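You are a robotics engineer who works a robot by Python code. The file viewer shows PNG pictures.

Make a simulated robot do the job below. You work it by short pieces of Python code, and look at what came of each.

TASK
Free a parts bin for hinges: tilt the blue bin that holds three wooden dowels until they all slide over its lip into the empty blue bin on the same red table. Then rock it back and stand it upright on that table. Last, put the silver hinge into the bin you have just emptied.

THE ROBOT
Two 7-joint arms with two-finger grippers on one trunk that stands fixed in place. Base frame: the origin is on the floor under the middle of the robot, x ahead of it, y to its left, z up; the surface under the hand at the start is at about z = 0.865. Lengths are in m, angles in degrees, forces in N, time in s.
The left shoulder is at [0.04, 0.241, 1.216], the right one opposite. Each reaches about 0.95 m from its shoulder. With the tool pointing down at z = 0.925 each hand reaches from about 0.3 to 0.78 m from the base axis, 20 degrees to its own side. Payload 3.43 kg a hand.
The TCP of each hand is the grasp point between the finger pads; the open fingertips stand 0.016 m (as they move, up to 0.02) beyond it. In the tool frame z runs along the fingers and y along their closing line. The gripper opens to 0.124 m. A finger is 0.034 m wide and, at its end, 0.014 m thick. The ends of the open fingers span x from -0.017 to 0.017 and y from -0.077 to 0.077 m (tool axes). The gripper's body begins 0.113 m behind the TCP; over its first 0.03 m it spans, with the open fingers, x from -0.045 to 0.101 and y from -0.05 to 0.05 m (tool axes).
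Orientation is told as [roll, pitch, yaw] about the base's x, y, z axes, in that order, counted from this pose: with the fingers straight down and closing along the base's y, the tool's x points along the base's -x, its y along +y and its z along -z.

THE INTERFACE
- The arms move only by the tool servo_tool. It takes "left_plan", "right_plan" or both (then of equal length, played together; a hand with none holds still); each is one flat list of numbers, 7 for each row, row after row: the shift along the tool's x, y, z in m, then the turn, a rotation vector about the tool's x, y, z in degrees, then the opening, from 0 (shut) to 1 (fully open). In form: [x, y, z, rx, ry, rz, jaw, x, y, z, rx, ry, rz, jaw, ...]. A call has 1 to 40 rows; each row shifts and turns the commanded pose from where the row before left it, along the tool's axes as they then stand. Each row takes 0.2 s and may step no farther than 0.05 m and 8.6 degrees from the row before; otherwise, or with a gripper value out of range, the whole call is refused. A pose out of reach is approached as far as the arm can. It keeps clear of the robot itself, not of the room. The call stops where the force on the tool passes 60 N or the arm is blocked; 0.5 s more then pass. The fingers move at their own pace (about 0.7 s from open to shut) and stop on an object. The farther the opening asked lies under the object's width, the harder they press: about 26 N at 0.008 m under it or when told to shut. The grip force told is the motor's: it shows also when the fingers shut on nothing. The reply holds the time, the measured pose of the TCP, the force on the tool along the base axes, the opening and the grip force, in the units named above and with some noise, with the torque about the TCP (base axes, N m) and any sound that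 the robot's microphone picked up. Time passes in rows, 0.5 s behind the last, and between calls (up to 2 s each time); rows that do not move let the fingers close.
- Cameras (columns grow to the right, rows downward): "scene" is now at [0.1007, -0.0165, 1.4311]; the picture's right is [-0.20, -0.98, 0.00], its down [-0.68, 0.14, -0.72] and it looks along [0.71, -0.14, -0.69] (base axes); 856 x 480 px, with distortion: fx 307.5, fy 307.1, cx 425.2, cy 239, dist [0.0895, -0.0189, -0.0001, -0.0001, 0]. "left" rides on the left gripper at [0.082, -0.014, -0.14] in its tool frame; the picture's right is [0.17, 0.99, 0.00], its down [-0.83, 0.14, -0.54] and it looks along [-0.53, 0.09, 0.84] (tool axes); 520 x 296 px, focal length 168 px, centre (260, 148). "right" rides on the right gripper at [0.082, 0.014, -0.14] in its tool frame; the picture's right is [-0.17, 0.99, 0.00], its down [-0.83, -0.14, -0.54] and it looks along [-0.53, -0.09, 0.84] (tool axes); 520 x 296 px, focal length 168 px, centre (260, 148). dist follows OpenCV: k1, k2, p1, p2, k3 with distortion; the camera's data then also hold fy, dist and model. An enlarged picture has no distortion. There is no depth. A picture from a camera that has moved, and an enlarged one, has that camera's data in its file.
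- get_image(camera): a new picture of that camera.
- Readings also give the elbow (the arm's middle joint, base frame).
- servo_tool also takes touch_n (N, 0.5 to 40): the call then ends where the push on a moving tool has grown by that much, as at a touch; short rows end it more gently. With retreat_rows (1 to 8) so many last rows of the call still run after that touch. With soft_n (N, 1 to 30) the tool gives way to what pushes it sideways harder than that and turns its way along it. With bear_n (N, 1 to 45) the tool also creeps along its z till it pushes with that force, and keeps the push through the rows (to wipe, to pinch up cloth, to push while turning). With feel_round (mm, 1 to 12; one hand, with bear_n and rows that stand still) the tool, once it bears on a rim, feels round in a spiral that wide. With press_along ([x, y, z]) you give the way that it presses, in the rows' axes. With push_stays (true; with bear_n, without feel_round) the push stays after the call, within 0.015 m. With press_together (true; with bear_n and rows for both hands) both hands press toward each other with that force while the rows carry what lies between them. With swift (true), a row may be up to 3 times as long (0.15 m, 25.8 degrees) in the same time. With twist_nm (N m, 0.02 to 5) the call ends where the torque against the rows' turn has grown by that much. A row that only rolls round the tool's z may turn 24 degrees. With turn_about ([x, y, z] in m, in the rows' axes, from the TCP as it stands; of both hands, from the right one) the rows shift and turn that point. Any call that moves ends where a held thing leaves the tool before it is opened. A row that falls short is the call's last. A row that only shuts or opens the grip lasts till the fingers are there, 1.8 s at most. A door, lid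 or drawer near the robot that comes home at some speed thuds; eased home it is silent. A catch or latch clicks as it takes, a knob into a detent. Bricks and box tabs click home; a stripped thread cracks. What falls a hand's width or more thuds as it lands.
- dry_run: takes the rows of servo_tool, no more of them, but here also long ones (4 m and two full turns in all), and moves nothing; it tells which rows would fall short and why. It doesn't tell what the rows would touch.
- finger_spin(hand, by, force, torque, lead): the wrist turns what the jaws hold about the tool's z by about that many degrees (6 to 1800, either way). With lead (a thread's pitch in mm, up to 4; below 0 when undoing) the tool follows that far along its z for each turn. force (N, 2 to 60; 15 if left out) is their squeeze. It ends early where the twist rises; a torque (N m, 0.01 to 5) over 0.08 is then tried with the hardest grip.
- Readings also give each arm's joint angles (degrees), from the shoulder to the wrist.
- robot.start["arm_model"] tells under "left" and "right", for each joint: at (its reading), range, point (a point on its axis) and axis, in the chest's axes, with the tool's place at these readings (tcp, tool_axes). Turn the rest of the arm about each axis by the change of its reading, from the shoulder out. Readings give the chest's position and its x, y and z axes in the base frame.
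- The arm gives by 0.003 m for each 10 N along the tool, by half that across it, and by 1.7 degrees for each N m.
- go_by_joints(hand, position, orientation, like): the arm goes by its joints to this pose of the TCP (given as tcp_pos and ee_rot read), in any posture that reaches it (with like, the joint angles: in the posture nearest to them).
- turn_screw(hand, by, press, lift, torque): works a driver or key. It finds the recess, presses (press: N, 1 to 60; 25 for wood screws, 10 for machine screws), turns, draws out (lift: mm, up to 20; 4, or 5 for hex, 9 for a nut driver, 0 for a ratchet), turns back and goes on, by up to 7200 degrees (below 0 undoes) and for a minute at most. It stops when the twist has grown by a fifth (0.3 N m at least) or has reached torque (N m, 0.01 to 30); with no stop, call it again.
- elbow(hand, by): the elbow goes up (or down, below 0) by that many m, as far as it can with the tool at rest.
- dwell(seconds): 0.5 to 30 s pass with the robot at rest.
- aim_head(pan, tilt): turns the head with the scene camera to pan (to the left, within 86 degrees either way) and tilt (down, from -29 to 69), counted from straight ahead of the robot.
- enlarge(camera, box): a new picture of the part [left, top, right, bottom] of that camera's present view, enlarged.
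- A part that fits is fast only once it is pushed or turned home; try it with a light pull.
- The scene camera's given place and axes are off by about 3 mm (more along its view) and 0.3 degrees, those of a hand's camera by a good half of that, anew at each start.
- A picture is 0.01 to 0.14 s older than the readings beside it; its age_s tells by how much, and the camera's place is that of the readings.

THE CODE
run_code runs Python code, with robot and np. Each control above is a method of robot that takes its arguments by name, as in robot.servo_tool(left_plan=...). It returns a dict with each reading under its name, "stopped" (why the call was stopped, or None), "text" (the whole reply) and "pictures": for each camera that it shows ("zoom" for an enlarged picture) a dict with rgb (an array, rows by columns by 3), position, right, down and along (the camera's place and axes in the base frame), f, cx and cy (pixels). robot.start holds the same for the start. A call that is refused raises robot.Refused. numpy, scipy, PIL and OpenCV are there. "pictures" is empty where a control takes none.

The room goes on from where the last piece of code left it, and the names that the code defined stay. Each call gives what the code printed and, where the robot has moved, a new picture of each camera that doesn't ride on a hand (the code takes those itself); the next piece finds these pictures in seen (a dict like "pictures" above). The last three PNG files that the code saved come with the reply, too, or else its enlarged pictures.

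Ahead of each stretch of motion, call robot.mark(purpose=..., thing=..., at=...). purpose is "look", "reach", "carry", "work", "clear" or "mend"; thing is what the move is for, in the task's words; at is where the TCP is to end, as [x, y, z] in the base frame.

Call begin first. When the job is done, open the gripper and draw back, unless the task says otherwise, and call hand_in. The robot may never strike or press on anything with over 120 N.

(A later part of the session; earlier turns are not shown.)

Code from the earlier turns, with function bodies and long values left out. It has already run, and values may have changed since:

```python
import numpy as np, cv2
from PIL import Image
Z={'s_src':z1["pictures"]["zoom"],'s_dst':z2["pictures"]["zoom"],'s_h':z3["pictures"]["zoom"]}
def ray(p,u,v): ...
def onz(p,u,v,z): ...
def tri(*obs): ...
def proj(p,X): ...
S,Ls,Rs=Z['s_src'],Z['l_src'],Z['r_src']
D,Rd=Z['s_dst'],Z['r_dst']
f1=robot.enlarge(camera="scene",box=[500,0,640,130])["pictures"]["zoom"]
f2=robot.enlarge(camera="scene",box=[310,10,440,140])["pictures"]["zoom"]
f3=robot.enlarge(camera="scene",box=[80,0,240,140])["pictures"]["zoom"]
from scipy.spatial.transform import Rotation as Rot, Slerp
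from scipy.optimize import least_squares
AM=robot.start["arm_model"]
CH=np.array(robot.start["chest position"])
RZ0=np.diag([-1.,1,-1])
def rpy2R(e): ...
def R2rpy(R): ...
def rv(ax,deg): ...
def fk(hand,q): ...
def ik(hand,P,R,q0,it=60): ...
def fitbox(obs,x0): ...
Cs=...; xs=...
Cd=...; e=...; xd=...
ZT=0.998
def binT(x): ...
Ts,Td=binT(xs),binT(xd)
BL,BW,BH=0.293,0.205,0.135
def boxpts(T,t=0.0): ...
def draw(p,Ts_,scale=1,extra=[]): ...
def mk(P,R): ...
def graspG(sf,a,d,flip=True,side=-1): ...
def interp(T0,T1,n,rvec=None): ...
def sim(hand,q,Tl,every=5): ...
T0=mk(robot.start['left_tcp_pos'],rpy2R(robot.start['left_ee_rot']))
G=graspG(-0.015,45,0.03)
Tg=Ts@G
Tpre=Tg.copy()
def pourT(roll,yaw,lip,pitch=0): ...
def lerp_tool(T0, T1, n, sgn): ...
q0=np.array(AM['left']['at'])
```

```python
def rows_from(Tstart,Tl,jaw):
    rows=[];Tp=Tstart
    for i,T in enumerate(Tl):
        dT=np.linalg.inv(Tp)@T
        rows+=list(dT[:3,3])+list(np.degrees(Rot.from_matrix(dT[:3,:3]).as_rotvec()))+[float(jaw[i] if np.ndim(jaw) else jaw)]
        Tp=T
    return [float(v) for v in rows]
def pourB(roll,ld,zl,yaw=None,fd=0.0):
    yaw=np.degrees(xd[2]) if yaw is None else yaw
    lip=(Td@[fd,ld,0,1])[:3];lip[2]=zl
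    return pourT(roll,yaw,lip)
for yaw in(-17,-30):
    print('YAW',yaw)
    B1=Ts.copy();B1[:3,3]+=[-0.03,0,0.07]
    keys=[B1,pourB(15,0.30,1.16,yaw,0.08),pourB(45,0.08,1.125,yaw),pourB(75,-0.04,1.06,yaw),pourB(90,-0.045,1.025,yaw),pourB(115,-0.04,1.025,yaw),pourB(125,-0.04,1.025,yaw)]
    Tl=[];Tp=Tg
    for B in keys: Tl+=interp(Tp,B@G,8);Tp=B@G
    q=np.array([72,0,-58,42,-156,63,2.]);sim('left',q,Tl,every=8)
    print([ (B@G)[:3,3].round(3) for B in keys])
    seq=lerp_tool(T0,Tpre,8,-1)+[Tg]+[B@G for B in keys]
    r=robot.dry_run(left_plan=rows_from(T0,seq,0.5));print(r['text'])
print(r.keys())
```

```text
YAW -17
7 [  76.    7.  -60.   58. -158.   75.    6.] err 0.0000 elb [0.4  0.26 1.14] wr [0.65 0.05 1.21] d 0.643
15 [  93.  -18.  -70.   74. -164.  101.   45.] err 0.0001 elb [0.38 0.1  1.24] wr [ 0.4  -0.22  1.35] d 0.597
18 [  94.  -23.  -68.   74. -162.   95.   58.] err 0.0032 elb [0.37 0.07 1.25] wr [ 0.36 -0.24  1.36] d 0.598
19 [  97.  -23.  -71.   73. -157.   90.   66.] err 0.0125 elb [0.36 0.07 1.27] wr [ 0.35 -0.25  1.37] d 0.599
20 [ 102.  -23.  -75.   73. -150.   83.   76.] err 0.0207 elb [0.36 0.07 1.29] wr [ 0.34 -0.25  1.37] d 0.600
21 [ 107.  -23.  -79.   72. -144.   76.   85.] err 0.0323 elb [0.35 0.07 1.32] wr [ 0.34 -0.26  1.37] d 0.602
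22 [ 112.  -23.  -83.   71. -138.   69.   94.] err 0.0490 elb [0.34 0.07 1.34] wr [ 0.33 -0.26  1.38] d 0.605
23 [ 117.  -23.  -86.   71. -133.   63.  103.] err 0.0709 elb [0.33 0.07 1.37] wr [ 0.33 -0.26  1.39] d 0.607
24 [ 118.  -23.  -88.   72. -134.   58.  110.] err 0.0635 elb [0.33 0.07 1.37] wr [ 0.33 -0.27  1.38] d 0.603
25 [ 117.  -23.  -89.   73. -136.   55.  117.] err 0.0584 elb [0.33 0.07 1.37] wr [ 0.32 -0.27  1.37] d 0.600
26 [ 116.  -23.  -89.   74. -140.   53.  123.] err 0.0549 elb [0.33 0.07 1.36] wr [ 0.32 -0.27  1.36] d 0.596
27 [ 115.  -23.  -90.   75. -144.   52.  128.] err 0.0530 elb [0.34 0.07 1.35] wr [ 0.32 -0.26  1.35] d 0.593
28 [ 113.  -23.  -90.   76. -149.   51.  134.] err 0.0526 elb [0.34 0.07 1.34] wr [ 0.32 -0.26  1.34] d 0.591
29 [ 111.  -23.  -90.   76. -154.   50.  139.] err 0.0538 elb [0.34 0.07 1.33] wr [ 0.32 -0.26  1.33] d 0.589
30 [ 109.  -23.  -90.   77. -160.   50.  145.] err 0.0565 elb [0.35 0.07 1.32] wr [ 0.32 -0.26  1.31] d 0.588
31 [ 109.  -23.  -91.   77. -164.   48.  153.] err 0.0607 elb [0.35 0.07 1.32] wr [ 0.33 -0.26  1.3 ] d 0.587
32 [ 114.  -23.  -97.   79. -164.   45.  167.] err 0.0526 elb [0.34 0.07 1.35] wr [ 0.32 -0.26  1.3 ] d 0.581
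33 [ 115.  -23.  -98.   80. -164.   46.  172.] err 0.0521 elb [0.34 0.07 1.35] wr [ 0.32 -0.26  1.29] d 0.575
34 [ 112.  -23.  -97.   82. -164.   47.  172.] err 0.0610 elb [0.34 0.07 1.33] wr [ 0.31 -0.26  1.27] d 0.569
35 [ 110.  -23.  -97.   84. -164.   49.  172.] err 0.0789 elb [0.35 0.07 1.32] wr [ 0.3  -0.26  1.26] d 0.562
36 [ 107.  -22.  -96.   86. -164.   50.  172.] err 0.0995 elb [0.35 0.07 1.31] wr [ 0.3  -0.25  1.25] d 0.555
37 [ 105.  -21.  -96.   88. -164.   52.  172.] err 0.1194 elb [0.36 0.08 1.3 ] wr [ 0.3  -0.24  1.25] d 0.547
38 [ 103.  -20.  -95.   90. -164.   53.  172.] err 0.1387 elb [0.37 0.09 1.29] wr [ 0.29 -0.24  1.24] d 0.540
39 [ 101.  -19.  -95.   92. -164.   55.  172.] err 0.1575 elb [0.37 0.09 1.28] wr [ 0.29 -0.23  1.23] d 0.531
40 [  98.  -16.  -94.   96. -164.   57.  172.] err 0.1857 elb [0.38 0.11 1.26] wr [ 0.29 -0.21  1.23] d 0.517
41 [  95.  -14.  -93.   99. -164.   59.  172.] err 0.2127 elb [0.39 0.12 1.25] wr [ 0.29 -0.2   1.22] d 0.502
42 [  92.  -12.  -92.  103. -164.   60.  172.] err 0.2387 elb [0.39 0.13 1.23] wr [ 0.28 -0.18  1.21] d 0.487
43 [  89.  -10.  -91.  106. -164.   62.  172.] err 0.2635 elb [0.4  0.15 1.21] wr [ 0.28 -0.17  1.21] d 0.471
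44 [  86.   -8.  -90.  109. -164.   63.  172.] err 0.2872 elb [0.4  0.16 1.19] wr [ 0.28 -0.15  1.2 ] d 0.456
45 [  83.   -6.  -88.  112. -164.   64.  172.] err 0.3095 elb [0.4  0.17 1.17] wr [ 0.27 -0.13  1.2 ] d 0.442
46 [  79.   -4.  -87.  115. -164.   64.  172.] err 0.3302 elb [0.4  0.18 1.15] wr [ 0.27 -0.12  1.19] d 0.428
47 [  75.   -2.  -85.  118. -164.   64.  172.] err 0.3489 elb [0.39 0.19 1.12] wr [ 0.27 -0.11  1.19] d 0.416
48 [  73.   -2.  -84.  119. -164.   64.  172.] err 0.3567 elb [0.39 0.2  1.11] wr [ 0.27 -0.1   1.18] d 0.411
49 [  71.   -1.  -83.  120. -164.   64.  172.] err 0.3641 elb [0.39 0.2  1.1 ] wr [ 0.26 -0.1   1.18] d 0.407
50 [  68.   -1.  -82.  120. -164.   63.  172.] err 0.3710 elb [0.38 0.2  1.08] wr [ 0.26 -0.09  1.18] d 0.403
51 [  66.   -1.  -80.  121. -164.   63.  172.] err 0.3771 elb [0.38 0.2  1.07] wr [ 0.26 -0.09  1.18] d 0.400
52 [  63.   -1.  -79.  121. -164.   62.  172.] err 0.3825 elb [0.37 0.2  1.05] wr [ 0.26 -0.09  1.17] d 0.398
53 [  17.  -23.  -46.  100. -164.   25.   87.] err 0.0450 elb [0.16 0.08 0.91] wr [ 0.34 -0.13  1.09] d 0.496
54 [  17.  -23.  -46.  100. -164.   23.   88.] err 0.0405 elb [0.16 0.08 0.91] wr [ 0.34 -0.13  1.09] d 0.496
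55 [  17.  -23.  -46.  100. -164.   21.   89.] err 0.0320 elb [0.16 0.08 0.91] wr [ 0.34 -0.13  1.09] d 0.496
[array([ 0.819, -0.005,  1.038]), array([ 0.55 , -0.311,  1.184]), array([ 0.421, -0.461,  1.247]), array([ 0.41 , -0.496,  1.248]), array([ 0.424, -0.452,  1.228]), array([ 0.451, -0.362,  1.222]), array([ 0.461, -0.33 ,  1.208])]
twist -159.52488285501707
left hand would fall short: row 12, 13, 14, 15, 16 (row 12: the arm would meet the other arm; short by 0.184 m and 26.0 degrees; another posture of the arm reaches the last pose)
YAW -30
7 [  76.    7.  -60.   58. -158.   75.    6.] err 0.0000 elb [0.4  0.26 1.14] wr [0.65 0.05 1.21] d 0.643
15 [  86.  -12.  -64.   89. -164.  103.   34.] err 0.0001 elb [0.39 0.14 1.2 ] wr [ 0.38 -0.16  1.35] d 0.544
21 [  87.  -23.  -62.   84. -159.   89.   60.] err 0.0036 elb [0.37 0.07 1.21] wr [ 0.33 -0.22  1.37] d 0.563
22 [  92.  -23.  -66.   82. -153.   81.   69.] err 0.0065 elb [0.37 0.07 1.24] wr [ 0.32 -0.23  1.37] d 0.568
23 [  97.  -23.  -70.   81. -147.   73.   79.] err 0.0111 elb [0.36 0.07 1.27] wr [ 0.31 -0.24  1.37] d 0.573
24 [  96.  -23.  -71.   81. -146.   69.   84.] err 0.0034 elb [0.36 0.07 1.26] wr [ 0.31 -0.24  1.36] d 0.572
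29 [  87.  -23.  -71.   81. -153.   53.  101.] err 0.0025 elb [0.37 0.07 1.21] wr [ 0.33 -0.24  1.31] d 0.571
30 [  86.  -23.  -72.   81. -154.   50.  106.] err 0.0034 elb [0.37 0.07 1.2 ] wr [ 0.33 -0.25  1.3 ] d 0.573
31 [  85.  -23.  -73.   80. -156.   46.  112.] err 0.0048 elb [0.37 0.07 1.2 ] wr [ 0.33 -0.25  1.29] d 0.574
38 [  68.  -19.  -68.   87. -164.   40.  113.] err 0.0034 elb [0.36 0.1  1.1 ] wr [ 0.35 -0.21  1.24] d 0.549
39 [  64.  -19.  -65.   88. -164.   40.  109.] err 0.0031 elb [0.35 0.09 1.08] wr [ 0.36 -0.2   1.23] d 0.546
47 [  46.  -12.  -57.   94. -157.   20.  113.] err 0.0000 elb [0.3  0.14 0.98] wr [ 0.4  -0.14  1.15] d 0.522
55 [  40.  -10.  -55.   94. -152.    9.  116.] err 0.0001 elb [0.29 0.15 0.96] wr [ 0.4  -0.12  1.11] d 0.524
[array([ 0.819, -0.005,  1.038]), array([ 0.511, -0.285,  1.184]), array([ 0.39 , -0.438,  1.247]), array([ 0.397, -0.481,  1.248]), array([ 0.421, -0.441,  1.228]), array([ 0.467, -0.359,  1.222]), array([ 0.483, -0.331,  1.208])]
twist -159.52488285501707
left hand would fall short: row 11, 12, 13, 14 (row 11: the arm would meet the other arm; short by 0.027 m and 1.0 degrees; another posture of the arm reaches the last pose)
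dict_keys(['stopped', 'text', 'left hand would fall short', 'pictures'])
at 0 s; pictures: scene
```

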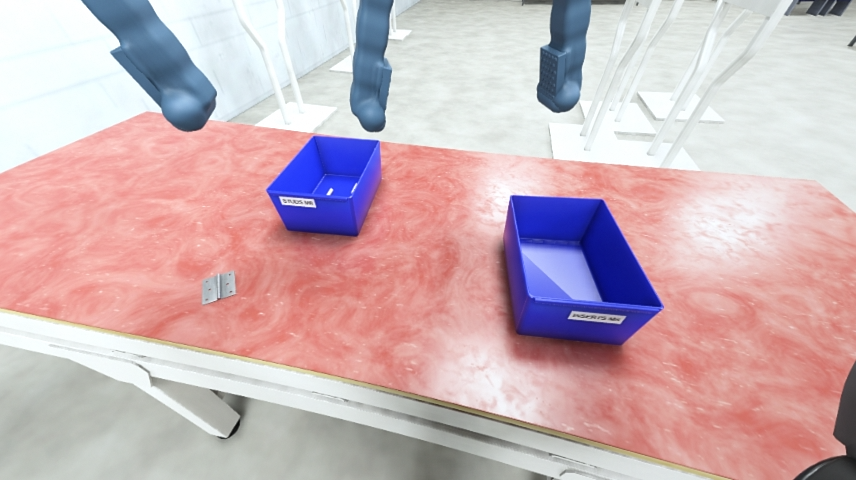

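```python
TR0=mk(robot.start['right_tcp_pos'],rpy2R(robot.start['right_ee_rot']))
TRp=mk([0.27,-0.50,1.44],rpy2R([0,0,0]))
def best(hand,T,q0):
    rg=np.array(AM[hand]['range'])
    from scipy.optimize import minimize
    def con(x):
        p,R,_,_=fk(hand,x[:7]*57.3);return np.r_[p-T[:3,3],0.3*Rot.from_matrix(R@T[:3,:3].T).as_rotvec()]
    s=minimize(lambda x:-x[7]+0.01*np.sum((x[:7]-q0/57.3)**2),np.r_[q0/57.3,0],constraints=[{'type':'eq','fun':con},{'type':'ineq','fun':lambda x:np.r_[x[:7]-rg[:,0]/57.3-x[7],rg[:,1]/57.3-x[:7]-x[7]]}],method='SLSQP')
    return s.x[:7]*57.3,s.x[7]*57.3
for yaw in(-32,-40,-48):
    print('YAW',yaw)
    keys=[B1,pourB(15,0.36,1.13,(yaw-19)/2,0.12),pourB(45,0.16,1.125,yaw,0.03),pourB(70,0.01,1.07,yaw),pourB(82,-0.03,1.04,yaw),pourB(92,-0.035,1.025,yaw),pourB(115,-0.035,1.025,yaw),pourB(125,-0.035,1.025,yaw)]
    q=np.array([72,0,-58,42,-156,63,2.])
    for B in keys:
        q,m=best('left',B@G,q);p,R,pts,_=fk('left',q);print(q.round(),'margin %.1f'%m,'tcp',p.round(2),'elb',pts[3].round(2),'wr',pts[5].round(2))
    seq=lerp_tool(T0,Tpre,8,-1)+[Tg]+[B@G for B in keys]
    seqR=interp(TR0,TRp,8)+[TRp]*(len(seq)-8)
    r=robot.dry_run(left_plan=rows_from(T0,seq,0.5),right_plan=rows_from(TR0,seqR,1));print(r['text'])
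```

```text
YAW -32
[  90.   10.  -92.   58. -131.   59.   23.] margin 33.2 tcp [ 0.82 -0.    1.04] elb [0.41 0.28 1.22] wr [0.65 0.05 1.21]
[ 104.   -2.  -90.   85. -133.   72.   57.] margin 20.9 tcp [ 0.58 -0.25  1.15] elb [0.39 0.2  1.31] wr [ 0.44 -0.13  1.32]
[ 114.   -7.  -88.   90. -120.   47.   93.] margin 15.7 tcp [ 0.44 -0.37  1.25] elb [0.37 0.16 1.36] wr [ 0.36 -0.17  1.37]
[ 106.  -15.  -88.   86. -146.   33.  133.] margin 8.4 tcp [ 0.4  -0.44  1.25] elb [0.37 0.12 1.31] wr [ 0.34 -0.21  1.31]
[  80.  -17.  -74.   87. -158.   38.  119.] margin 6.5 tcp [ 0.41 -0.45  1.24] elb [0.38 0.11 1.17] wr [ 0.35 -0.21  1.26]
[  61.  -17.  -63.   90. -158.   38.  103.] margin 6.1 tcp [ 0.43 -0.42  1.23] elb [0.35 0.11 1.06] wr [ 0.37 -0.19  1.22]
[  48.  -10.  -58.   94. -151.   17.  112.] margin 13.1 tcp [ 0.47 -0.35  1.22] elb [0.32 0.15 0.99] wr [ 0.41 -0.13  1.15]
[  44.   -7.  -58.   93. -148.    6.  120.] margin 15.6 tcp [ 0.49 -0.33  1.21] elb [0.3  0.17 0.97] wr [ 0.42 -0.11  1.11]
twist -159.52488285501707
left hand would fall short: row 12, 13, 14 (row 12: the arm would meet the other arm; short by 0.02 m and 3.0 degrees; another posture of the arm reaches the last pose)
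right hand would fall short: row 3, 4, 5, 6, 7, 8, 9, 10, 11, 12, 13, 14, 15, 16, 17 (row 3: joint 7 at its end (1 is at the shoulder); short by 0.042 m and 1.0 degrees; another posture of the arm reaches the last pose)
YAW -40
[  90.   10.  -92.   58. -131.   59.   23.] margin 33.2 tcp [ 0.82 -0.    1.04] elb [0.41 0.28 1.22] wr [0.65 0.05 1.21]
[ 104.    1.  -89.   88. -131.   69.   55.] margin 23.8 tcp [ 0.57 -0.24  1.15] elb [0.4  0.21 1.31] wr [ 0.44 -0.12  1.32]
[ 114.   -3.  -88.   93. -109.   41.   82.] margin 20.1 tcp [ 0.42 -0.35  1.25] elb [0.37 0.19 1.36] wr [ 0.37 -0.14  1.37]
[ 104.  -11.  -88.   87. -128.   23.  118.] margin 11.7 tcp [ 0.39 -0.43  1.25] elb [0.38 0.14 1.3 ] wr [ 0.37 -0.2   1.31]
[  95.  -12.  -88.   85. -147.   16.  139.] margin 11.5 tcp [ 0.41 -0.44  1.24] elb [0.39 0.14 1.25] wr [ 0.38 -0.2   1.26]
[  83.   -8.  -81.   86. -149.   13.  135.] margin 14.6 tcp [ 0.43 -0.42  1.23] elb [0.4  0.16 1.17] wr [ 0.41 -0.17  1.22]
[  65.   -3.  -72.   87. -133.   -2.  125.] margin 20.2 tcp [ 0.48 -0.35  1.22] elb [0.38 0.19 1.07] wr [ 0.45 -0.12  1.15]
[ 74.   1. -87.  85. -90. -27. 113.] margin 24.3 tcp [ 0.5  -0.33  1.21] elb [0.39 0.22 1.11] wr [ 0.46 -0.11  1.11]
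twist -159.52488285501707
right hand would fall short: row 3, 4, 5, 6, 7, 8, 9, 10, 11, 12, 13, 14, 15, 16, 17 (row 3: joint 7 at its end (1 is at the shoulder); short by 0.042 m and 1.0 degrees; another posture of the arm reaches the last pose)
YAW -48
[  90.   10.  -92.   58. -131.   59.   23.] margin 33.2 tcp [ 0.82 -0.    1.04] elb [0.41 0.28 1.22] wr [0.65 0.05 1.21]
[ 104.    4.  -89.   92. -128.   67.   53.] margin 26.8 tcp [ 0.56 -0.23  1.15] elb [0.4  0.23 1.31] wr [ 0.44 -0.1   1.32]
[112.   1. -88.  95. -95.  37.  66.] margin 24.0 tcp [ 0.41 -0.33  1.25] elb [0.38 0.22 1.36] wr [ 0.38 -0.12  1.37]
[104.  -9. -89.  85. -92.  16.  84.] margin 14.1 tcp [ 0.39 -0.42  1.25] elb [0.39 0.15 1.31] wr [ 0.39 -0.18  1.31]
[ 96. -10. -88.  82. -78.   8.  73.] margin 13.1 tcp [ 0.41 -0.43  1.24] elb [0.39 0.15 1.25] wr [ 0.42 -0.19  1.26]
[ 85.  -7. -83.  81. -52.   8.  44.] margin 15.6 tcp [ 0.43 -0.41  1.23] elb [0.4  0.16 1.19] wr [ 0.44 -0.17  1.22]
[ 73.  -3. -78.  78.  15.  18. -22.] margin 20.4 tcp [ 0.49 -0.36  1.22] elb [0.39 0.19 1.11] wr [ 0.49 -0.12  1.15]
[ 75.  -1. -87.  75.  44.  31. -46.] margin 22.2 tcp [ 0.51 -0.33  1.21] elb [0.39 0.2  1.12] wr [ 0.5  -0.11  1.11]
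twist -159.52488285501707
right hand would fall short: row 3, 4, 5, 6, 7, 8, 9, 10, 11, 12, 13, 14, 15, 16, 17 (row 3: joint 7 at its end (1 is at the shoulder); short by 0.042 m and 1.0 degrees; another posture of the arm reaches the last pose)
at 0 s; pictures: scene
```

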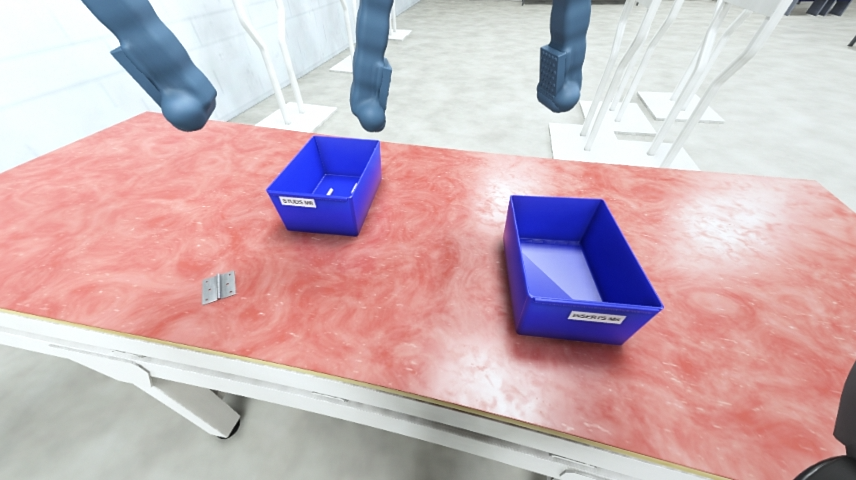

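```python
def resample(Tl,vl=0.04,va=7.0,ramp=3,n=None,extra=None):
    """dense pose list (incl. start) -> row poses with eased ends"""
    c=[0]
    for A,B in zip(Tl[:-1],Tl[1:]):
        dl=np.linalg.norm(B[:3,3]-A[:3,3]);da=np.degrees(Rot.from_matrix(A[:3,:3].T@B[:3,:3]).magnitude())
        c.append(c[-1]+max(dl/vl,da/va,1e-6))
    c=np.array(c)
    if n is None: n=int(np.ceil(c[-1]+ramp))
    k=np.arange(n);w=np.minimum(1,np.minimum(k+1,n-k)/(ramp+1.0));s=np.cumsum(w)/w.sum()*c[-1];s[-1]=c[-1]
    P=np.array([T[:3,3] for T in Tl]);sl=Slerp(c,Rot.from_matrix([T[:3,:3] for T in Tl]))
    out=[mk([np.interp(t,c,P[:,j]) for j in range(3)],sl(t).as_matrix()) for t in s]
    if extra is not None: return out,np.interp(s,c,extra)
    return out
def cur(r,h): return mk(r[h+'_tcp_pos'],rpy2R(r[h+'_ee_rot']))
def show(r):
    print(r['text'])
def steps(rows):
    a=np.array(rows).reshape(-1,7);return len(a),np.linalg.norm(a[:,:3],axis=1).max().round(4),np.linalg.norm(a[:,3:6],axis=1).max().round(2)
G=graspG(-0.010,45,0.032);Tg=Ts@G
Tpre=Tg.copy();Tpre[:3,3]+=Ts[:3,:3]@[-0.055,0,0.095]
TRp=mk([0.25,-0.52,1.44],rpy2R([0,0,-45]))
for yaw in(-36,-39,-42):
    print('YAW',yaw)
    keys=[B1,pourB(15,0.36,1.13,(yaw-19)/2,0.12),pourB(45,0.16,1.125,yaw,0.03),pourB(70,0.01,1.07,yaw),pourB(82,-0.03,1.04,yaw),pourB(92,-0.035,1.025,yaw),pourB(115,-0.035,1.025,yaw),pourB(125,-0.035,1.025,yaw)]
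    seq=lerp_tool(T0,Tpre,8,-1)+[Tg]+[B@G for B in keys]
    seqR=interp(TR0,TRp,8)+[TRp]*(len(seq)-8)
    r=robot.dry_run(left_plan=rows_from(T0,seq,0.5),right_plan=rows_from(TR0,seqR,1));print(r['text'])
    Tl=[];Tp=Tg
    for B in keys: Tl+=interp(Tp,B@G,8);Tp=B@G
    q=np.array([85,3,-90,42,-130,50,15.]);sim('left',q,Tl,every=8)
sim('right',np.array(AM['right']['at']),interp(TR0,TRp,10))
```

```text
YAW -36
twist -159.52488285501707
right hand would fall short: row 4, 5, 6, 7, 8, 9, 10, 11, 12, 13, 14, 15, 16, 17 (row 4: joint 1, 7 at its end (1 is at the shoulder); short by 0.032 m and 3.0 degrees; another posture of the arm reaches the last pose)
7 [  90.    9.  -91.   56. -131.   59.   21.] err 0.0000 elb [0.41 0.27 1.21] wr [0.66 0.05 1.21] d 0.648
15 [ 100.   -1.  -84.   85. -137.   76.   52.] err 0.0000 elb [0.4  0.2  1.28] wr [ 0.45 -0.13  1.32] d 0.557
23 [  93.  -10.  -68.   90. -136.   69.   69.] err 0.0000 elb [0.4  0.15 1.25] wr [ 0.36 -0.16  1.37] d 0.538
31 [  77.  -20.  -64.   85. -147.   55.   85.] err 0.0000 elb [0.37 0.09 1.16] wr [ 0.36 -0.21  1.31] d 0.557
39 [  67.  -21.  -62.   85. -148.   45.   87.] err 0.0000 elb [0.35 0.08 1.1 ] wr [ 0.37 -0.21  1.26] d 0.560
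47 [  59.  -18.  -59.   87. -145.   37.   88.] err 0.0001 elb [0.34 0.1  1.06] wr [ 0.39 -0.18  1.22] d 0.551
55 [  49.  -11.  -56.   89. -121.   17.   84.] err 0.0000 elb [0.32 0.15 1.  ] wr [ 0.43 -0.13  1.15] d 0.542
63 [ 57.  -2. -69.  88. -97.  -8.  91.] err 0.0001 elb [0.35 0.2  1.03] wr [ 0.44 -0.12  1.11] d 0.546
YAW -39
twist -159.52488285501707
right hand would fall short: row 4, 5, 6, 7, 8, 9, 10, 11, 12, 13, 14, 15, 16, 17 (row 4: joint 1, 7 at its end (1 is at the shoulder); short by 0.032 m and 3.0 degrees; another posture of the arm reaches the last pose)
7 [  90.    9.  -91.   56. -131.   59.   21.] err 0.0000 elb [0.41 0.27 1.21] wr [0.66 0.05 1.21] d 0.648
15 [  99.   -0.  -84.   87. -137.   75.   51.] err 0.0000 elb [0.4  0.21 1.28] wr [ 0.44 -0.12  1.32] d 0.552
23 [  92.   -9.  -68.   91. -133.   68.   66.] err 0.0000 elb [0.4  0.16 1.24] wr [ 0.37 -0.15  1.37] d 0.534
31 [  77.  -19.  -63.   85. -142.   53.   80.] err 0.0000 elb [0.37 0.09 1.15] wr [ 0.36 -0.2   1.31] d 0.557
39 [  67.  -20.  -61.   84. -141.   44.   81.] err 0.0000 elb [0.35 0.09 1.1 ] wr [ 0.38 -0.2   1.26] d 0.562
47 [  60.  -18.  -58.   86. -136.   37.   80.] err 0.0000 elb [0.34 0.1  1.06] wr [ 0.4  -0.18  1.22] d 0.556
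55 [  49.  -12.  -53.   87. -105.   21.   66.] err 0.0000 elb [0.32 0.14 1.  ] wr [ 0.45 -0.13  1.15] d 0.552
63 [ 41. -13. -47.  85. -87.  22.  46.] err 0.0000 elb [0.29 0.13 0.96] wr [ 0.46 -0.11  1.11] d 0.557
YAW -42
twist -159.52488285501707
right hand would fall short: row 4, 5, 6, 7, 8, 9, 10, 11, 12, 13, 14, 15, 16, 17 (row 4: joint 1, 7 at its end (1 is at the shoulder); short by 0.032 m and 3.0 degrees; another posture of the arm reaches the last pose)
7 [  90.    9.  -91.   56. -131.   59.   21.] err 0.0000 elb [0.41 0.27 1.21] wr [0.66 0.05 1.21] d 0.648
15 [  99.    1.  -84.   88. -136.   74.   50.] err 0.0000 elb [0.4  0.21 1.28] wr [ 0.44 -0.11  1.32] d 0.547
23 [  92.   -7.  -67.   92. -130.   67.   62.] err 0.0000 elb [0.4  0.17 1.24] wr [ 0.38 -0.14  1.37] d 0.530
31 [  77.  -19.  -62.   85. -136.   53.   75.] err 0.0000 elb [0.37 0.1  1.15] wr [ 0.37 -0.2   1.31] d 0.557
39 [  67.  -20.  -60.   83. -134.   43.   74.] err 0.0000 elb [0.36 0.09 1.1 ] wr [ 0.39 -0.2   1.26] d 0.566
47 [  60.  -17.  -57.   84. -127.   37.   71.] err 0.0000 elb [0.35 0.11 1.06] wr [ 0.42 -0.18  1.22] d 0.562
55 [ 47. -15. -48.  84. -99.  29.  53.] err 0.0000 elb [0.31 0.13 0.99] wr [ 0.46 -0.13  1.15] d 0.563
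63 [ 40. -16. -42.  82. -87.  31.  40.] err 0.0000 elb [0.28 0.12 0.97] wr [ 0.47 -0.11  1.11] d 0.569
4 [ 170.   50. -126.  101. -104.  158. -172.] err 0.0590 elb [ 0.1  -0.5   1.46] wr [ 0.33 -0.31  1.61] d 0.495
5 [ 170.   48. -141.  101. -106.  160. -172.] err 0.1536 elb [ 0.11 -0.5   1.46] wr [ 0.39 -0.34  1.55] d 0.493
6 [ 170.   47. -147.  100. -110.  162. -172.] err 0.1881 elb [ 0.11 -0.5   1.47] wr [ 0.41 -0.35  1.53] d 0.496
7 [ 170.   47. -147.   98. -113.  164. -172.] err 0.1927 elb [ 0.11 -0.5   1.47] wr [ 0.41 -0.36  1.54] d 0.507
8 [ 170.   47. -147.   95. -116.  164. -172.] err 0.2006 elb [ 0.11 -0.5   1.47] wr [ 0.41 -0.37  1.55] d 0.520
9 [ 170.   47. -147.   91. -118.  164. -172.] err 0.2134 elb [ 0.11 -0.5   1.47] wr [ 0.41 -0.39  1.57] d 0.536
at 0 s; pictures: scene
```

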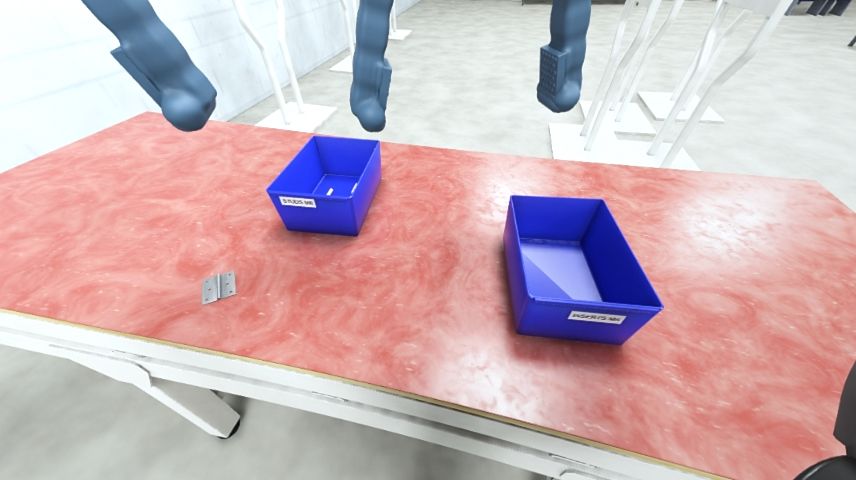

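```python
import itertools
rgR=np.array(AM['right']['range'])
cands=[]
for P in ([0.25,-0.55,1.40],[0.2,-0.62,1.36],[0.32,-0.55,1.45],[0.15,-0.65,1.3],[0.35,-0.45,1.5],[0.25,-0.7,1.35]):
    for tilt in(0,20,35):
        for yaw in(-20,-45,-70):
            T=mk(P,rpy2R([0,-tilt,yaw]));q=np.array(AM['right']['at']);mm=99
            for Ti in interp(TR0,T,8):
                q,e=ik('right',Ti[:3,3],Ti[:3,:3],q,20);mm=min(mm,np.min(np.r_[q-rgR[:,0],rgR[:,1]-q]))
                if e>1e-3: mm=-1;break
            if mm>3: print(P,tilt,yaw,'margin %.0f'%mm,q.round(),fk('right',q)[2][3].round(2))
```

```text
at 0 s; pictures: none, as the robot has not moved
```

```python
for P,tilt,yaw in [([0.25,-0.55,1.40],20,-45),([0.25,-0.55,1.40],35,-70),([0.2,-0.65,1.3],20,-70),([0.2,-0.65,1.3],0,-90),([0.15,-0.7,1.25],20,-70),([0.15,-0.7,1.25],0,-70),([0.35,-0.5,1.5],50,-50),([0.25,-0.65,1.45],50,-60),([0.25,-0.65,1.45],35,-90)]:
    T=mk(P,rpy2R([0,-tilt,yaw]));q=np.array(AM['right']['at'])
    print('==',P,tilt,yaw)
    print(robot.dry_run(right_plan=rows_from(TR0,interp(TR0,T,8),1))['text'])
    for Ti in interp(TR0,T,12): q,e=ik('right',Ti[:3,3],Ti[:3,:3],q,20)
    print(q.round(),round(e,4),fk('right',q)[2][3].round(2))
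```

```text
== [0.25, -0.55, 1.4] 20 -45
right hand would fall short: row 4, 5, 6, 7, 8 (row 4: joint 1, 7 at its end (1 is at the shoulder); short by 0.015 m and 1.0 degrees; another posture of the arm reaches the last pose)
[ 170.   70. -147.  117. -153.  164. -172.] 0.2553 [ 0.09 -0.58  1.35]
== [0.25, -0.55, 1.4] 35 -70
right hand would fall short: row 4, 5, 6, 7, 8 (row 4: joint 1, 6 at its end (1 is at the shoulder); short by 0.012 m and 2.0 degrees; another posture of the arm reaches the last pose)
[ 170.   66. -147.  123. -164.  164. -172.] 0.2583 [ 0.1  -0.57  1.37]
== [0.2, -0.65, 1.3] 20 -70
right hand would fall short: row 4, 5, 6, 7, 8 (row 4: joint 1, 6 at its end (1 is at the shoulder); short by 0.033 m and 4.0 degrees; another posture of the arm reaches the last pose)
[  54.  128.  -23.  105. -128.  138. -172.] 0.0 [-0.12 -0.54  1.37]
== [0.2, -0.65, 1.3] 0 -90
right hand would fall short: row 4, 5, 6, 7, 8 (row 4: joint 1, 6 at its end (1 is at the shoulder); short by 0.03 m and 5.0 degrees; another posture of the arm reaches the last pose)
[  42.  126.  -21.   88. -129.  155. -172.] 0.0001 [-0.08 -0.54  1.39]
== [0.15, -0.7, 1.25] 20 -70
right hand would fall short: row 4, 5, 6, 7, 8 (row 4: joint 1, 6 at its end (1 is at the shoulder); short by 0.057 m and 7.0 degrees; another posture of the arm reaches the last pose)
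[  63.  135.  -41.  106. -120.  122. -171.] 0.0 [-0.17 -0.51  1.35]
== [0.15, -0.7, 1.25] 0 -70
right hand would fall short: row 4, 5, 6, 7, 8 (row 4: joint 1, 6 at its end (1 is at the shoulder); short by 0.054 m and 5.0 degrees; another posture of the arm reaches the last pose)
[  37.  141.  -45.   88.  -90.  117. -172.] 0.0664 [-0.1  -0.49  1.45]
== [0.35, -0.5, 1.5] 50 -50
right hand would fall short: row 5, 6, 7, 8 (row 5: joint 1, 7 at its end (1 is at the shoulder); short by 0.053 m and 8.0 degrees; another posture of the arm reaches the last pose)
[ 170.   57. -135.  107. -157.  157. -172.] 0.1823 [ 0.1  -0.53  1.43]
== [0.25, -0.65, 1.45] 50 -60
right hand would fall short: row 4, 5, 6, 7, 8 (row 4: joint 1, 7 at its end (1 is at the shoulder); short by 0.073 m and 10.0 degrees; another posture of the arm reaches the last pose)
[ 170.   75. -147.  127. -164.  164. -172.] 0.3708 [ 0.09 -0.59  1.32]
== [0.25, -0.65, 1.45] 35 -90
right hand would fall short: row 4, 5, 6, 7, 8 (row 4: joint 1, 6 at its end (1 is at the shoulder); short by 0.074 m and 12.0 degrees; another posture of the arm reaches the last pose)
[ 170.   56. -147.   97. -164.  164. -172.] 0.2313 [ 0.11 -0.53  1.43]
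at 0 s; pictures: scene
```

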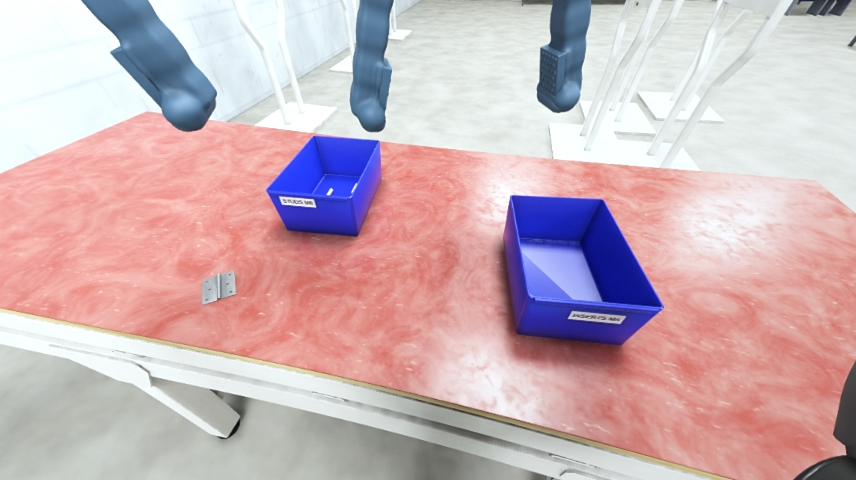

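```python
yaw=-39
keys=[B1,pourB(15,0.36,1.13,(yaw-19)/2,0.12),pourB(45,0.16,1.125,yaw,0.03),pourB(70,0.01,1.07,yaw),pourB(82,-0.03,1.04,yaw),pourB(92,-0.035,1.025,yaw),pourB(115,-0.035,1.025,yaw),pourB(125,-0.035,1.025,yaw)]
def spheres(hand,q):
    p,R,pts,_=fk(hand,q);S_=[]
    for a,b,r in((pts[1],pts[3],.06),(pts[3],pts[5],.055),(pts[5],p-0.113*R[:,2],.06)):
        for s in np.linspace(0,1,6): S_.append(np.r_[a+(b-a)*s,r])
    S_.append(np.r_[p+R@[0.075,0,-0.135],.045])
    for y in(-.065,.065):
        for z in(0,-.05,-.1): S_.append(np.r_[p+R@[0,y,z],.022])
    return np.array(S_)
obs=[];q=np.array([85,3,-90,42,-130,50,15.]);Bp=Ts
for B in keys:
    for Bi in interp(Bp,B,3):
        Ti=Bi@G;q,e=ik('left',Ti[:3,3],Ti[:3,:3],q);obs+=list(spheres('left',q))
        for a in np.linspace(-1,1,5):
            for b in(-1,0,1):
                for z in(0,-BH): obs.append(np.r_[(Bi@[a*BL/2,b*BW/2,z,1])[:3],0.01])
    Bp=B
obs=np.array(obs)
from scipy.spatial.distance import cdist
def clear(q):
    s=spheres('right',q)[3:];return (cdist(s[:,:3],obs[:,:3])-s[:,3:4]-obs[:,3]).min()
qR=np.array(AM['right']['at']);print('now',clear(qR))
rng=np.random.default_rng(0);res=[]
for i in range(5000):
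    q=qR+rng.uniform(-1,1,7)*[35,50,45,45,40,45,0];q[6]=-145
    if np.min(np.r_[q-rgR[:,0],rgR[:,1]-q])<12 or q[1]>72: continue
    c=clear(q)
    if c>0.085:
        p,R,pts,_=fk('right',q);res.append((np.linalg.norm(q-qR),c,q,p,R))
res.sort(key=lambda t:t[0])
for d,c,q,p,R in res[:15]: print('%.0f %.3f'%(d,c),q.round(),p.round(2),R2rpy(R).round(),'z',R[:,2].round(2),'cam',(R@[-.53,-.09,.84]).round(2))
```

```text
now -0.042239262426933585
31 0.113 [ 147.   20.  -81.   84.  -78.  152. -145.] [ 0.21 -0.04  1.46] [ 1. 17. -7.] z [-0.29  0.06 -0.96] cam [ 0.25 -0.1  -0.96]
33 0.100 [ 148.   56.  -72.   94.  -89.  140. -145.] [ 0.26 -0.23  1.49] [ 34.  -5. -17.] z [ 0.22  0.51 -0.83] cam [ 0.68  0.2  -0.7 ]
35 0.104 [ 141.   18.  -60.  117.  -93.  151. -145.] [ 0.16 -0.09  1.34] [-16.  -7.  20.] z [ 0.21 -0.22 -0.95] cam [ 0.69 -0.09 -0.71]
36 0.099 [ 139.   19.  -57.   97.  -77.  146. -145.] [ 0.13 -0.06  1.44] [ 6.  9. 21.] z [-0.19  0.05 -0.98] cam [ 0.36  0.14 -0.92]
36 0.154 [ 156.   34.  -73.  105.  -69.  143. -145.] [ 0.12 -0.12  1.43] [3. 1. 8.] z [-0.03  0.04 -1.  ] cam [ 0.51  0.02 -0.86]
37 0.116 [ 153.   51.  -80.   77. -101.  142. -145.] [ 0.34 -0.27  1.56] [ 41.  -3. -35.] z [ 0.4   0.51 -0.76] cam [ 0.73  0.07 -0.67]
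37 0.090 [ 152.   41.  -90.   84. -118.  128. -145.] [ 0.46 -0.23  1.53] [ 30. -30. -41.] z [ 0.65  0.08 -0.75] cam [ 0.86 -0.31 -0.41]
37 0.086 [ 143.   22.  -66.   95. -106.  113. -145.] [0.34 0.03 1.51] [ 17. -43.  11.] z [ 0.58  0.42 -0.69] cam [ 0.9   0.35 -0.24]
37 0.131 [ 156.   47.  -68.  104.  -76.  149. -145.] [ 0.12 -0.18  1.46] [14. -3.  0.] z [ 0.05  0.25 -0.97] cam [ 0.58  0.12 -0.8 ]
37 0.095 [ 156.   20.  -81.   74. -109.  136. -145.] [ 0.36 -0.04  1.56] [ 22. -28. -23.] z [ 0.54  0.18 -0.82] cam [ 0.87 -0.11 -0.47]
37 0.103 [ 144.   45.  -73.   82.  -71.  143. -145.] [ 0.23 -0.18  1.53] [35. 16. -1.] z [-0.21  0.58 -0.79] cam [ 0.31  0.4  -0.86]
38 0.092 [ 145.   40.  -81.   67.  -94.  150. -145.] [ 0.35 -0.19  1.54] [ 31.  18. -28.] z [ 0.01  0.57 -0.82] cam [ 0.41  0.19 -0.89]
38 0.123 [ 152.   47.  -69.   83. -106.  123. -145.] [ 0.35 -0.21  1.62] [ 51. -31. -32.] z [ 0.69  0.48 -0.54] cam [ 0.96  0.09 -0.24]
38 0.110 [ 150.   49.  -82.   78.  -79.  150. -145.] [ 0.25 -0.22  1.54] [ 33.  19. -16.] z [-0.12  0.6  -0.79] cam [ 0.35  0.3  -0.88]
39 0.093 [ 143.   53.  -64.   89.  -94.  122. -145.] [ 0.33 -0.22  1.57] [ 49. -22. -21.] z [ 0.49  0.62 -0.61] cam [ 0.88  0.28 -0.38]
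at 0 s; pictures: none, as the robot has not moved
```

```python
qRp=np.array([152,52,-78,80,-92,145,-145.]);print(clear(qRp))
def jpath(hand,qa,qb,Tstart,n=12):
    p,R,_,_=fk(hand,qa);off=Tstart[:3,3]-p;dR=Tstart[:3,:3]@R.T
    out=[]
    for s in np.linspace(0,1,n+1):
        p,R,_,_=fk(hand,qa+(qb-qa)*s);out.append(mk(p+off,Rot.from_matrix(dR@R).as_matrix()))
    out[0]=Tstart
    return out
pathR=jpath('right',qR,qRp,TR0);print(pathR[-1][:3,3],R2rpy(pathR[-1][:3,:3]))
seq=lerp_tool(T0,Tpre,12,-1)+[Tg]+[B@G for B in keys]
seqR=pathR[1:]+[pathR[-1]]*(len(seq)-12)
print(robot.dry_run(left_plan=rows_from(T0,seq,0.5),right_plan=rows_from(TR0,seqR,1))['text'])
LA=resample([T0]+lerp_tool(T0,Tpre,30,-1),vl=0.04,va=7.6,ramp=3)
RA=resample(pathR,n=16);RA+=[RA[-1]]*(len(LA)-16)
jaw=np.interp(np.arange(len(LA)),[0,8,20],[1,1,0.45])
rl,rr=rows_from(T0,LA,jaw),rows_from(TR0,RA,1)
print(steps(rl),steps(rr),Tpre[:3,3])
print(robot.dry_run(left_plan=rl,right_plan=rr)['text'])
```

```text
0.11178951490341617
[ 0.2875 -0.2461  1.5447] [ 37.9357   3.7789 -25.1507]
twist -159.52488285501707
every row is in reach
twist -159.52488285501707
(25, np.float64(0.0271), np.float64(7.53)) (25, np.float64(0.0208), np.float64(3.65)) [0.8016 0.0115 1.061 ]
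every row is in reach
at 0 s; pictures: scene
```

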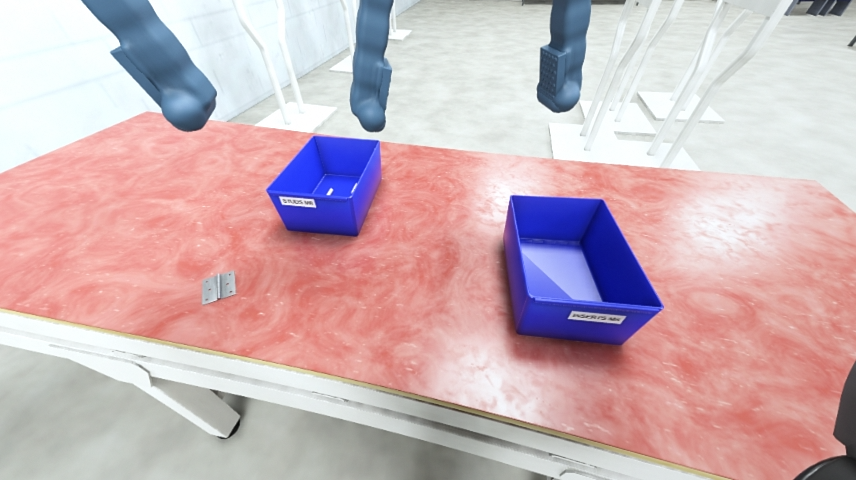

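```python
Z['l_h']=robot.enlarge(camera="left",box=[268,135,308,170])["pictures"]["zoom"]
Z['r_h']=robot.enlarge(camera="right",box=[355,113,395,148])["pictures"]["zoom"]
robot.mark(purpose="reach",thing="blue bin that holds three wooden dowels",at=[float(v) for v in Tg[:3,3]])
r=robot.servo_tool(left_plan=rl,right_plan=rr);show(r)
cmdL=LA[-1];cmdR=RA[-1]
L1=robot.get_image(camera="left")["pictures"]["left"];R1=robot.get_image(camera="right")["pictures"]["right"]
Image.fromarray(draw(L1,[Ts],2,[Tg[:3,3]])).save('L1.png');Image.fromarray(draw(R1,[Ts,Td],2)).save('R1.png')
print(Tpre[:3,3],R2rpy(Tpre[:3,:3]))
```

```text
clock: 5.5
left_tcp_pos: [0.8021, 0.014, 1.061]
left_ee_rot: [-0.2, 44.8, 161.2]
left_force: [-0.3, -0.1, 0.1]
left_ft_torque: [-0.03, -0.02, 0.02]
left_opening: 0.0559
left_grasp_force: 0.0
left_joint angles: [83.1, 13.6, -73.4, 65.3, -147.3, 73.6, 14.2]
left_elbow: [0.4, 0.299, 1.1836]
right_tcp_pos: [0.2882, -0.2431, 1.5438]
right_ee_rot: [37.9, 3.7, -25.1]
right_force: [0.8, 0.1, -0.3]
right_ft_torque: [0.02, -0.02, 0.02]
right_opening: 0.1238
right_grasp_force: 0.0
right_joint angles: [150.5, 52.0, -75.8, 80.4, -93.4, 145.9, -144.7]
right_elbow: [0.1568, -0.5108, 1.4359]
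left joints allow a turn about the tool's z of: [210.0, -170.0]
right joints allow a turn about the tool's z of: [320.0, -20.0]
chest position: [0.001, -0.0004, 1.2154]
chest axes: [[1.0, 0.0, 0.0], [0.0, 1.0, 0.0], [0.0, 0.0, 1.0]]
head pan, tilt: [-11.5, 43.7]
[0.8016 0.0115 1.061 ] [  0.      45.     161.2637]
at 6 s; pictures: scene, L1.png, R1.png
```

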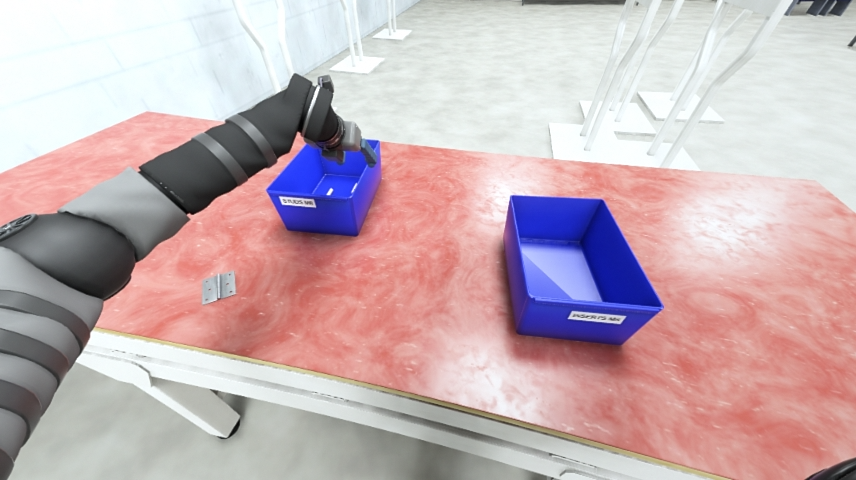

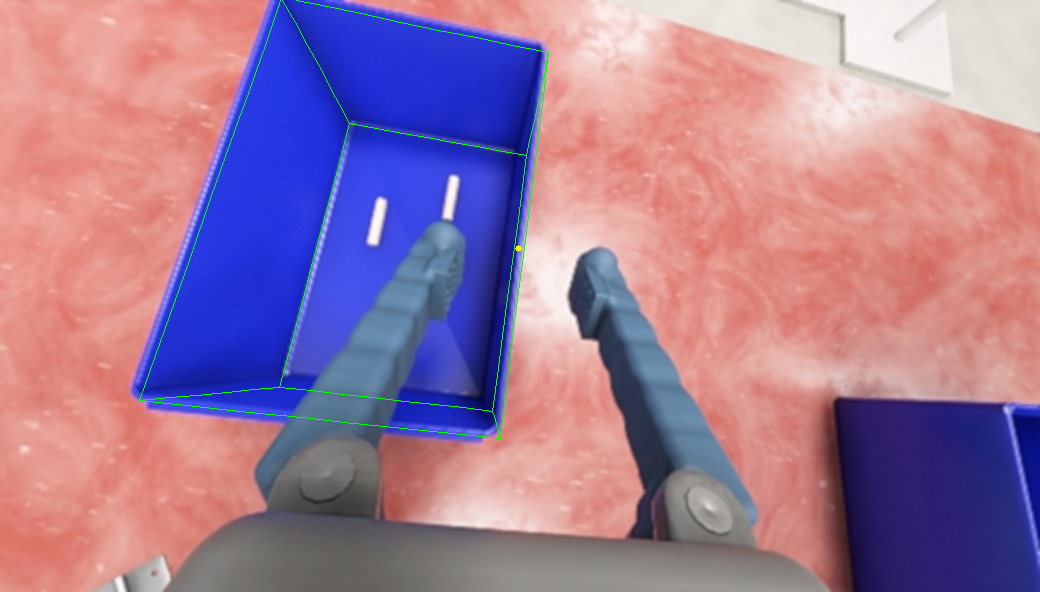

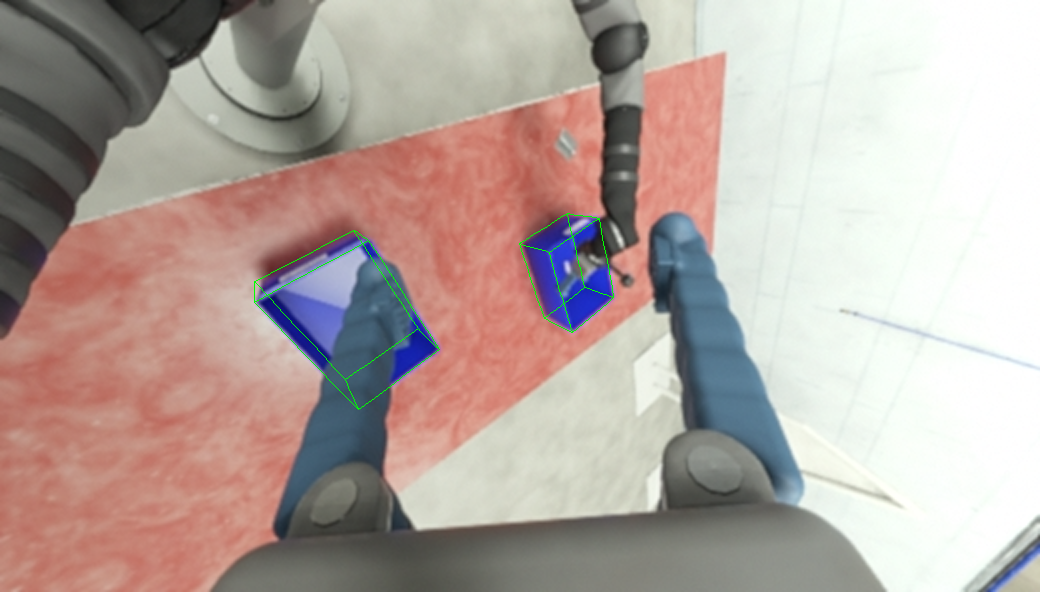

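```python
Z['l1']=robot.enlarge(camera="left",box=[55,0,290,230])["pictures"]["zoom"]
Z['l1a']=robot.enlarge(camera="left",box=[220,10,300,130])["pictures"]["zoom"]
Z['l1b']=robot.enlarge(camera="left",box=[200,150,290,230])["pictures"]["zoom"]
for n in('l1','l1a','l1b'):
    Image.fromarray(cv2.resize(Z[n]['rgb'],None,fx=2,fy=2,interpolation=cv2.INTER_CUBIC)).save(n+'.png')
```

```text
at 6 s; pictures: l1.png, l1a.png, l1b.png
```

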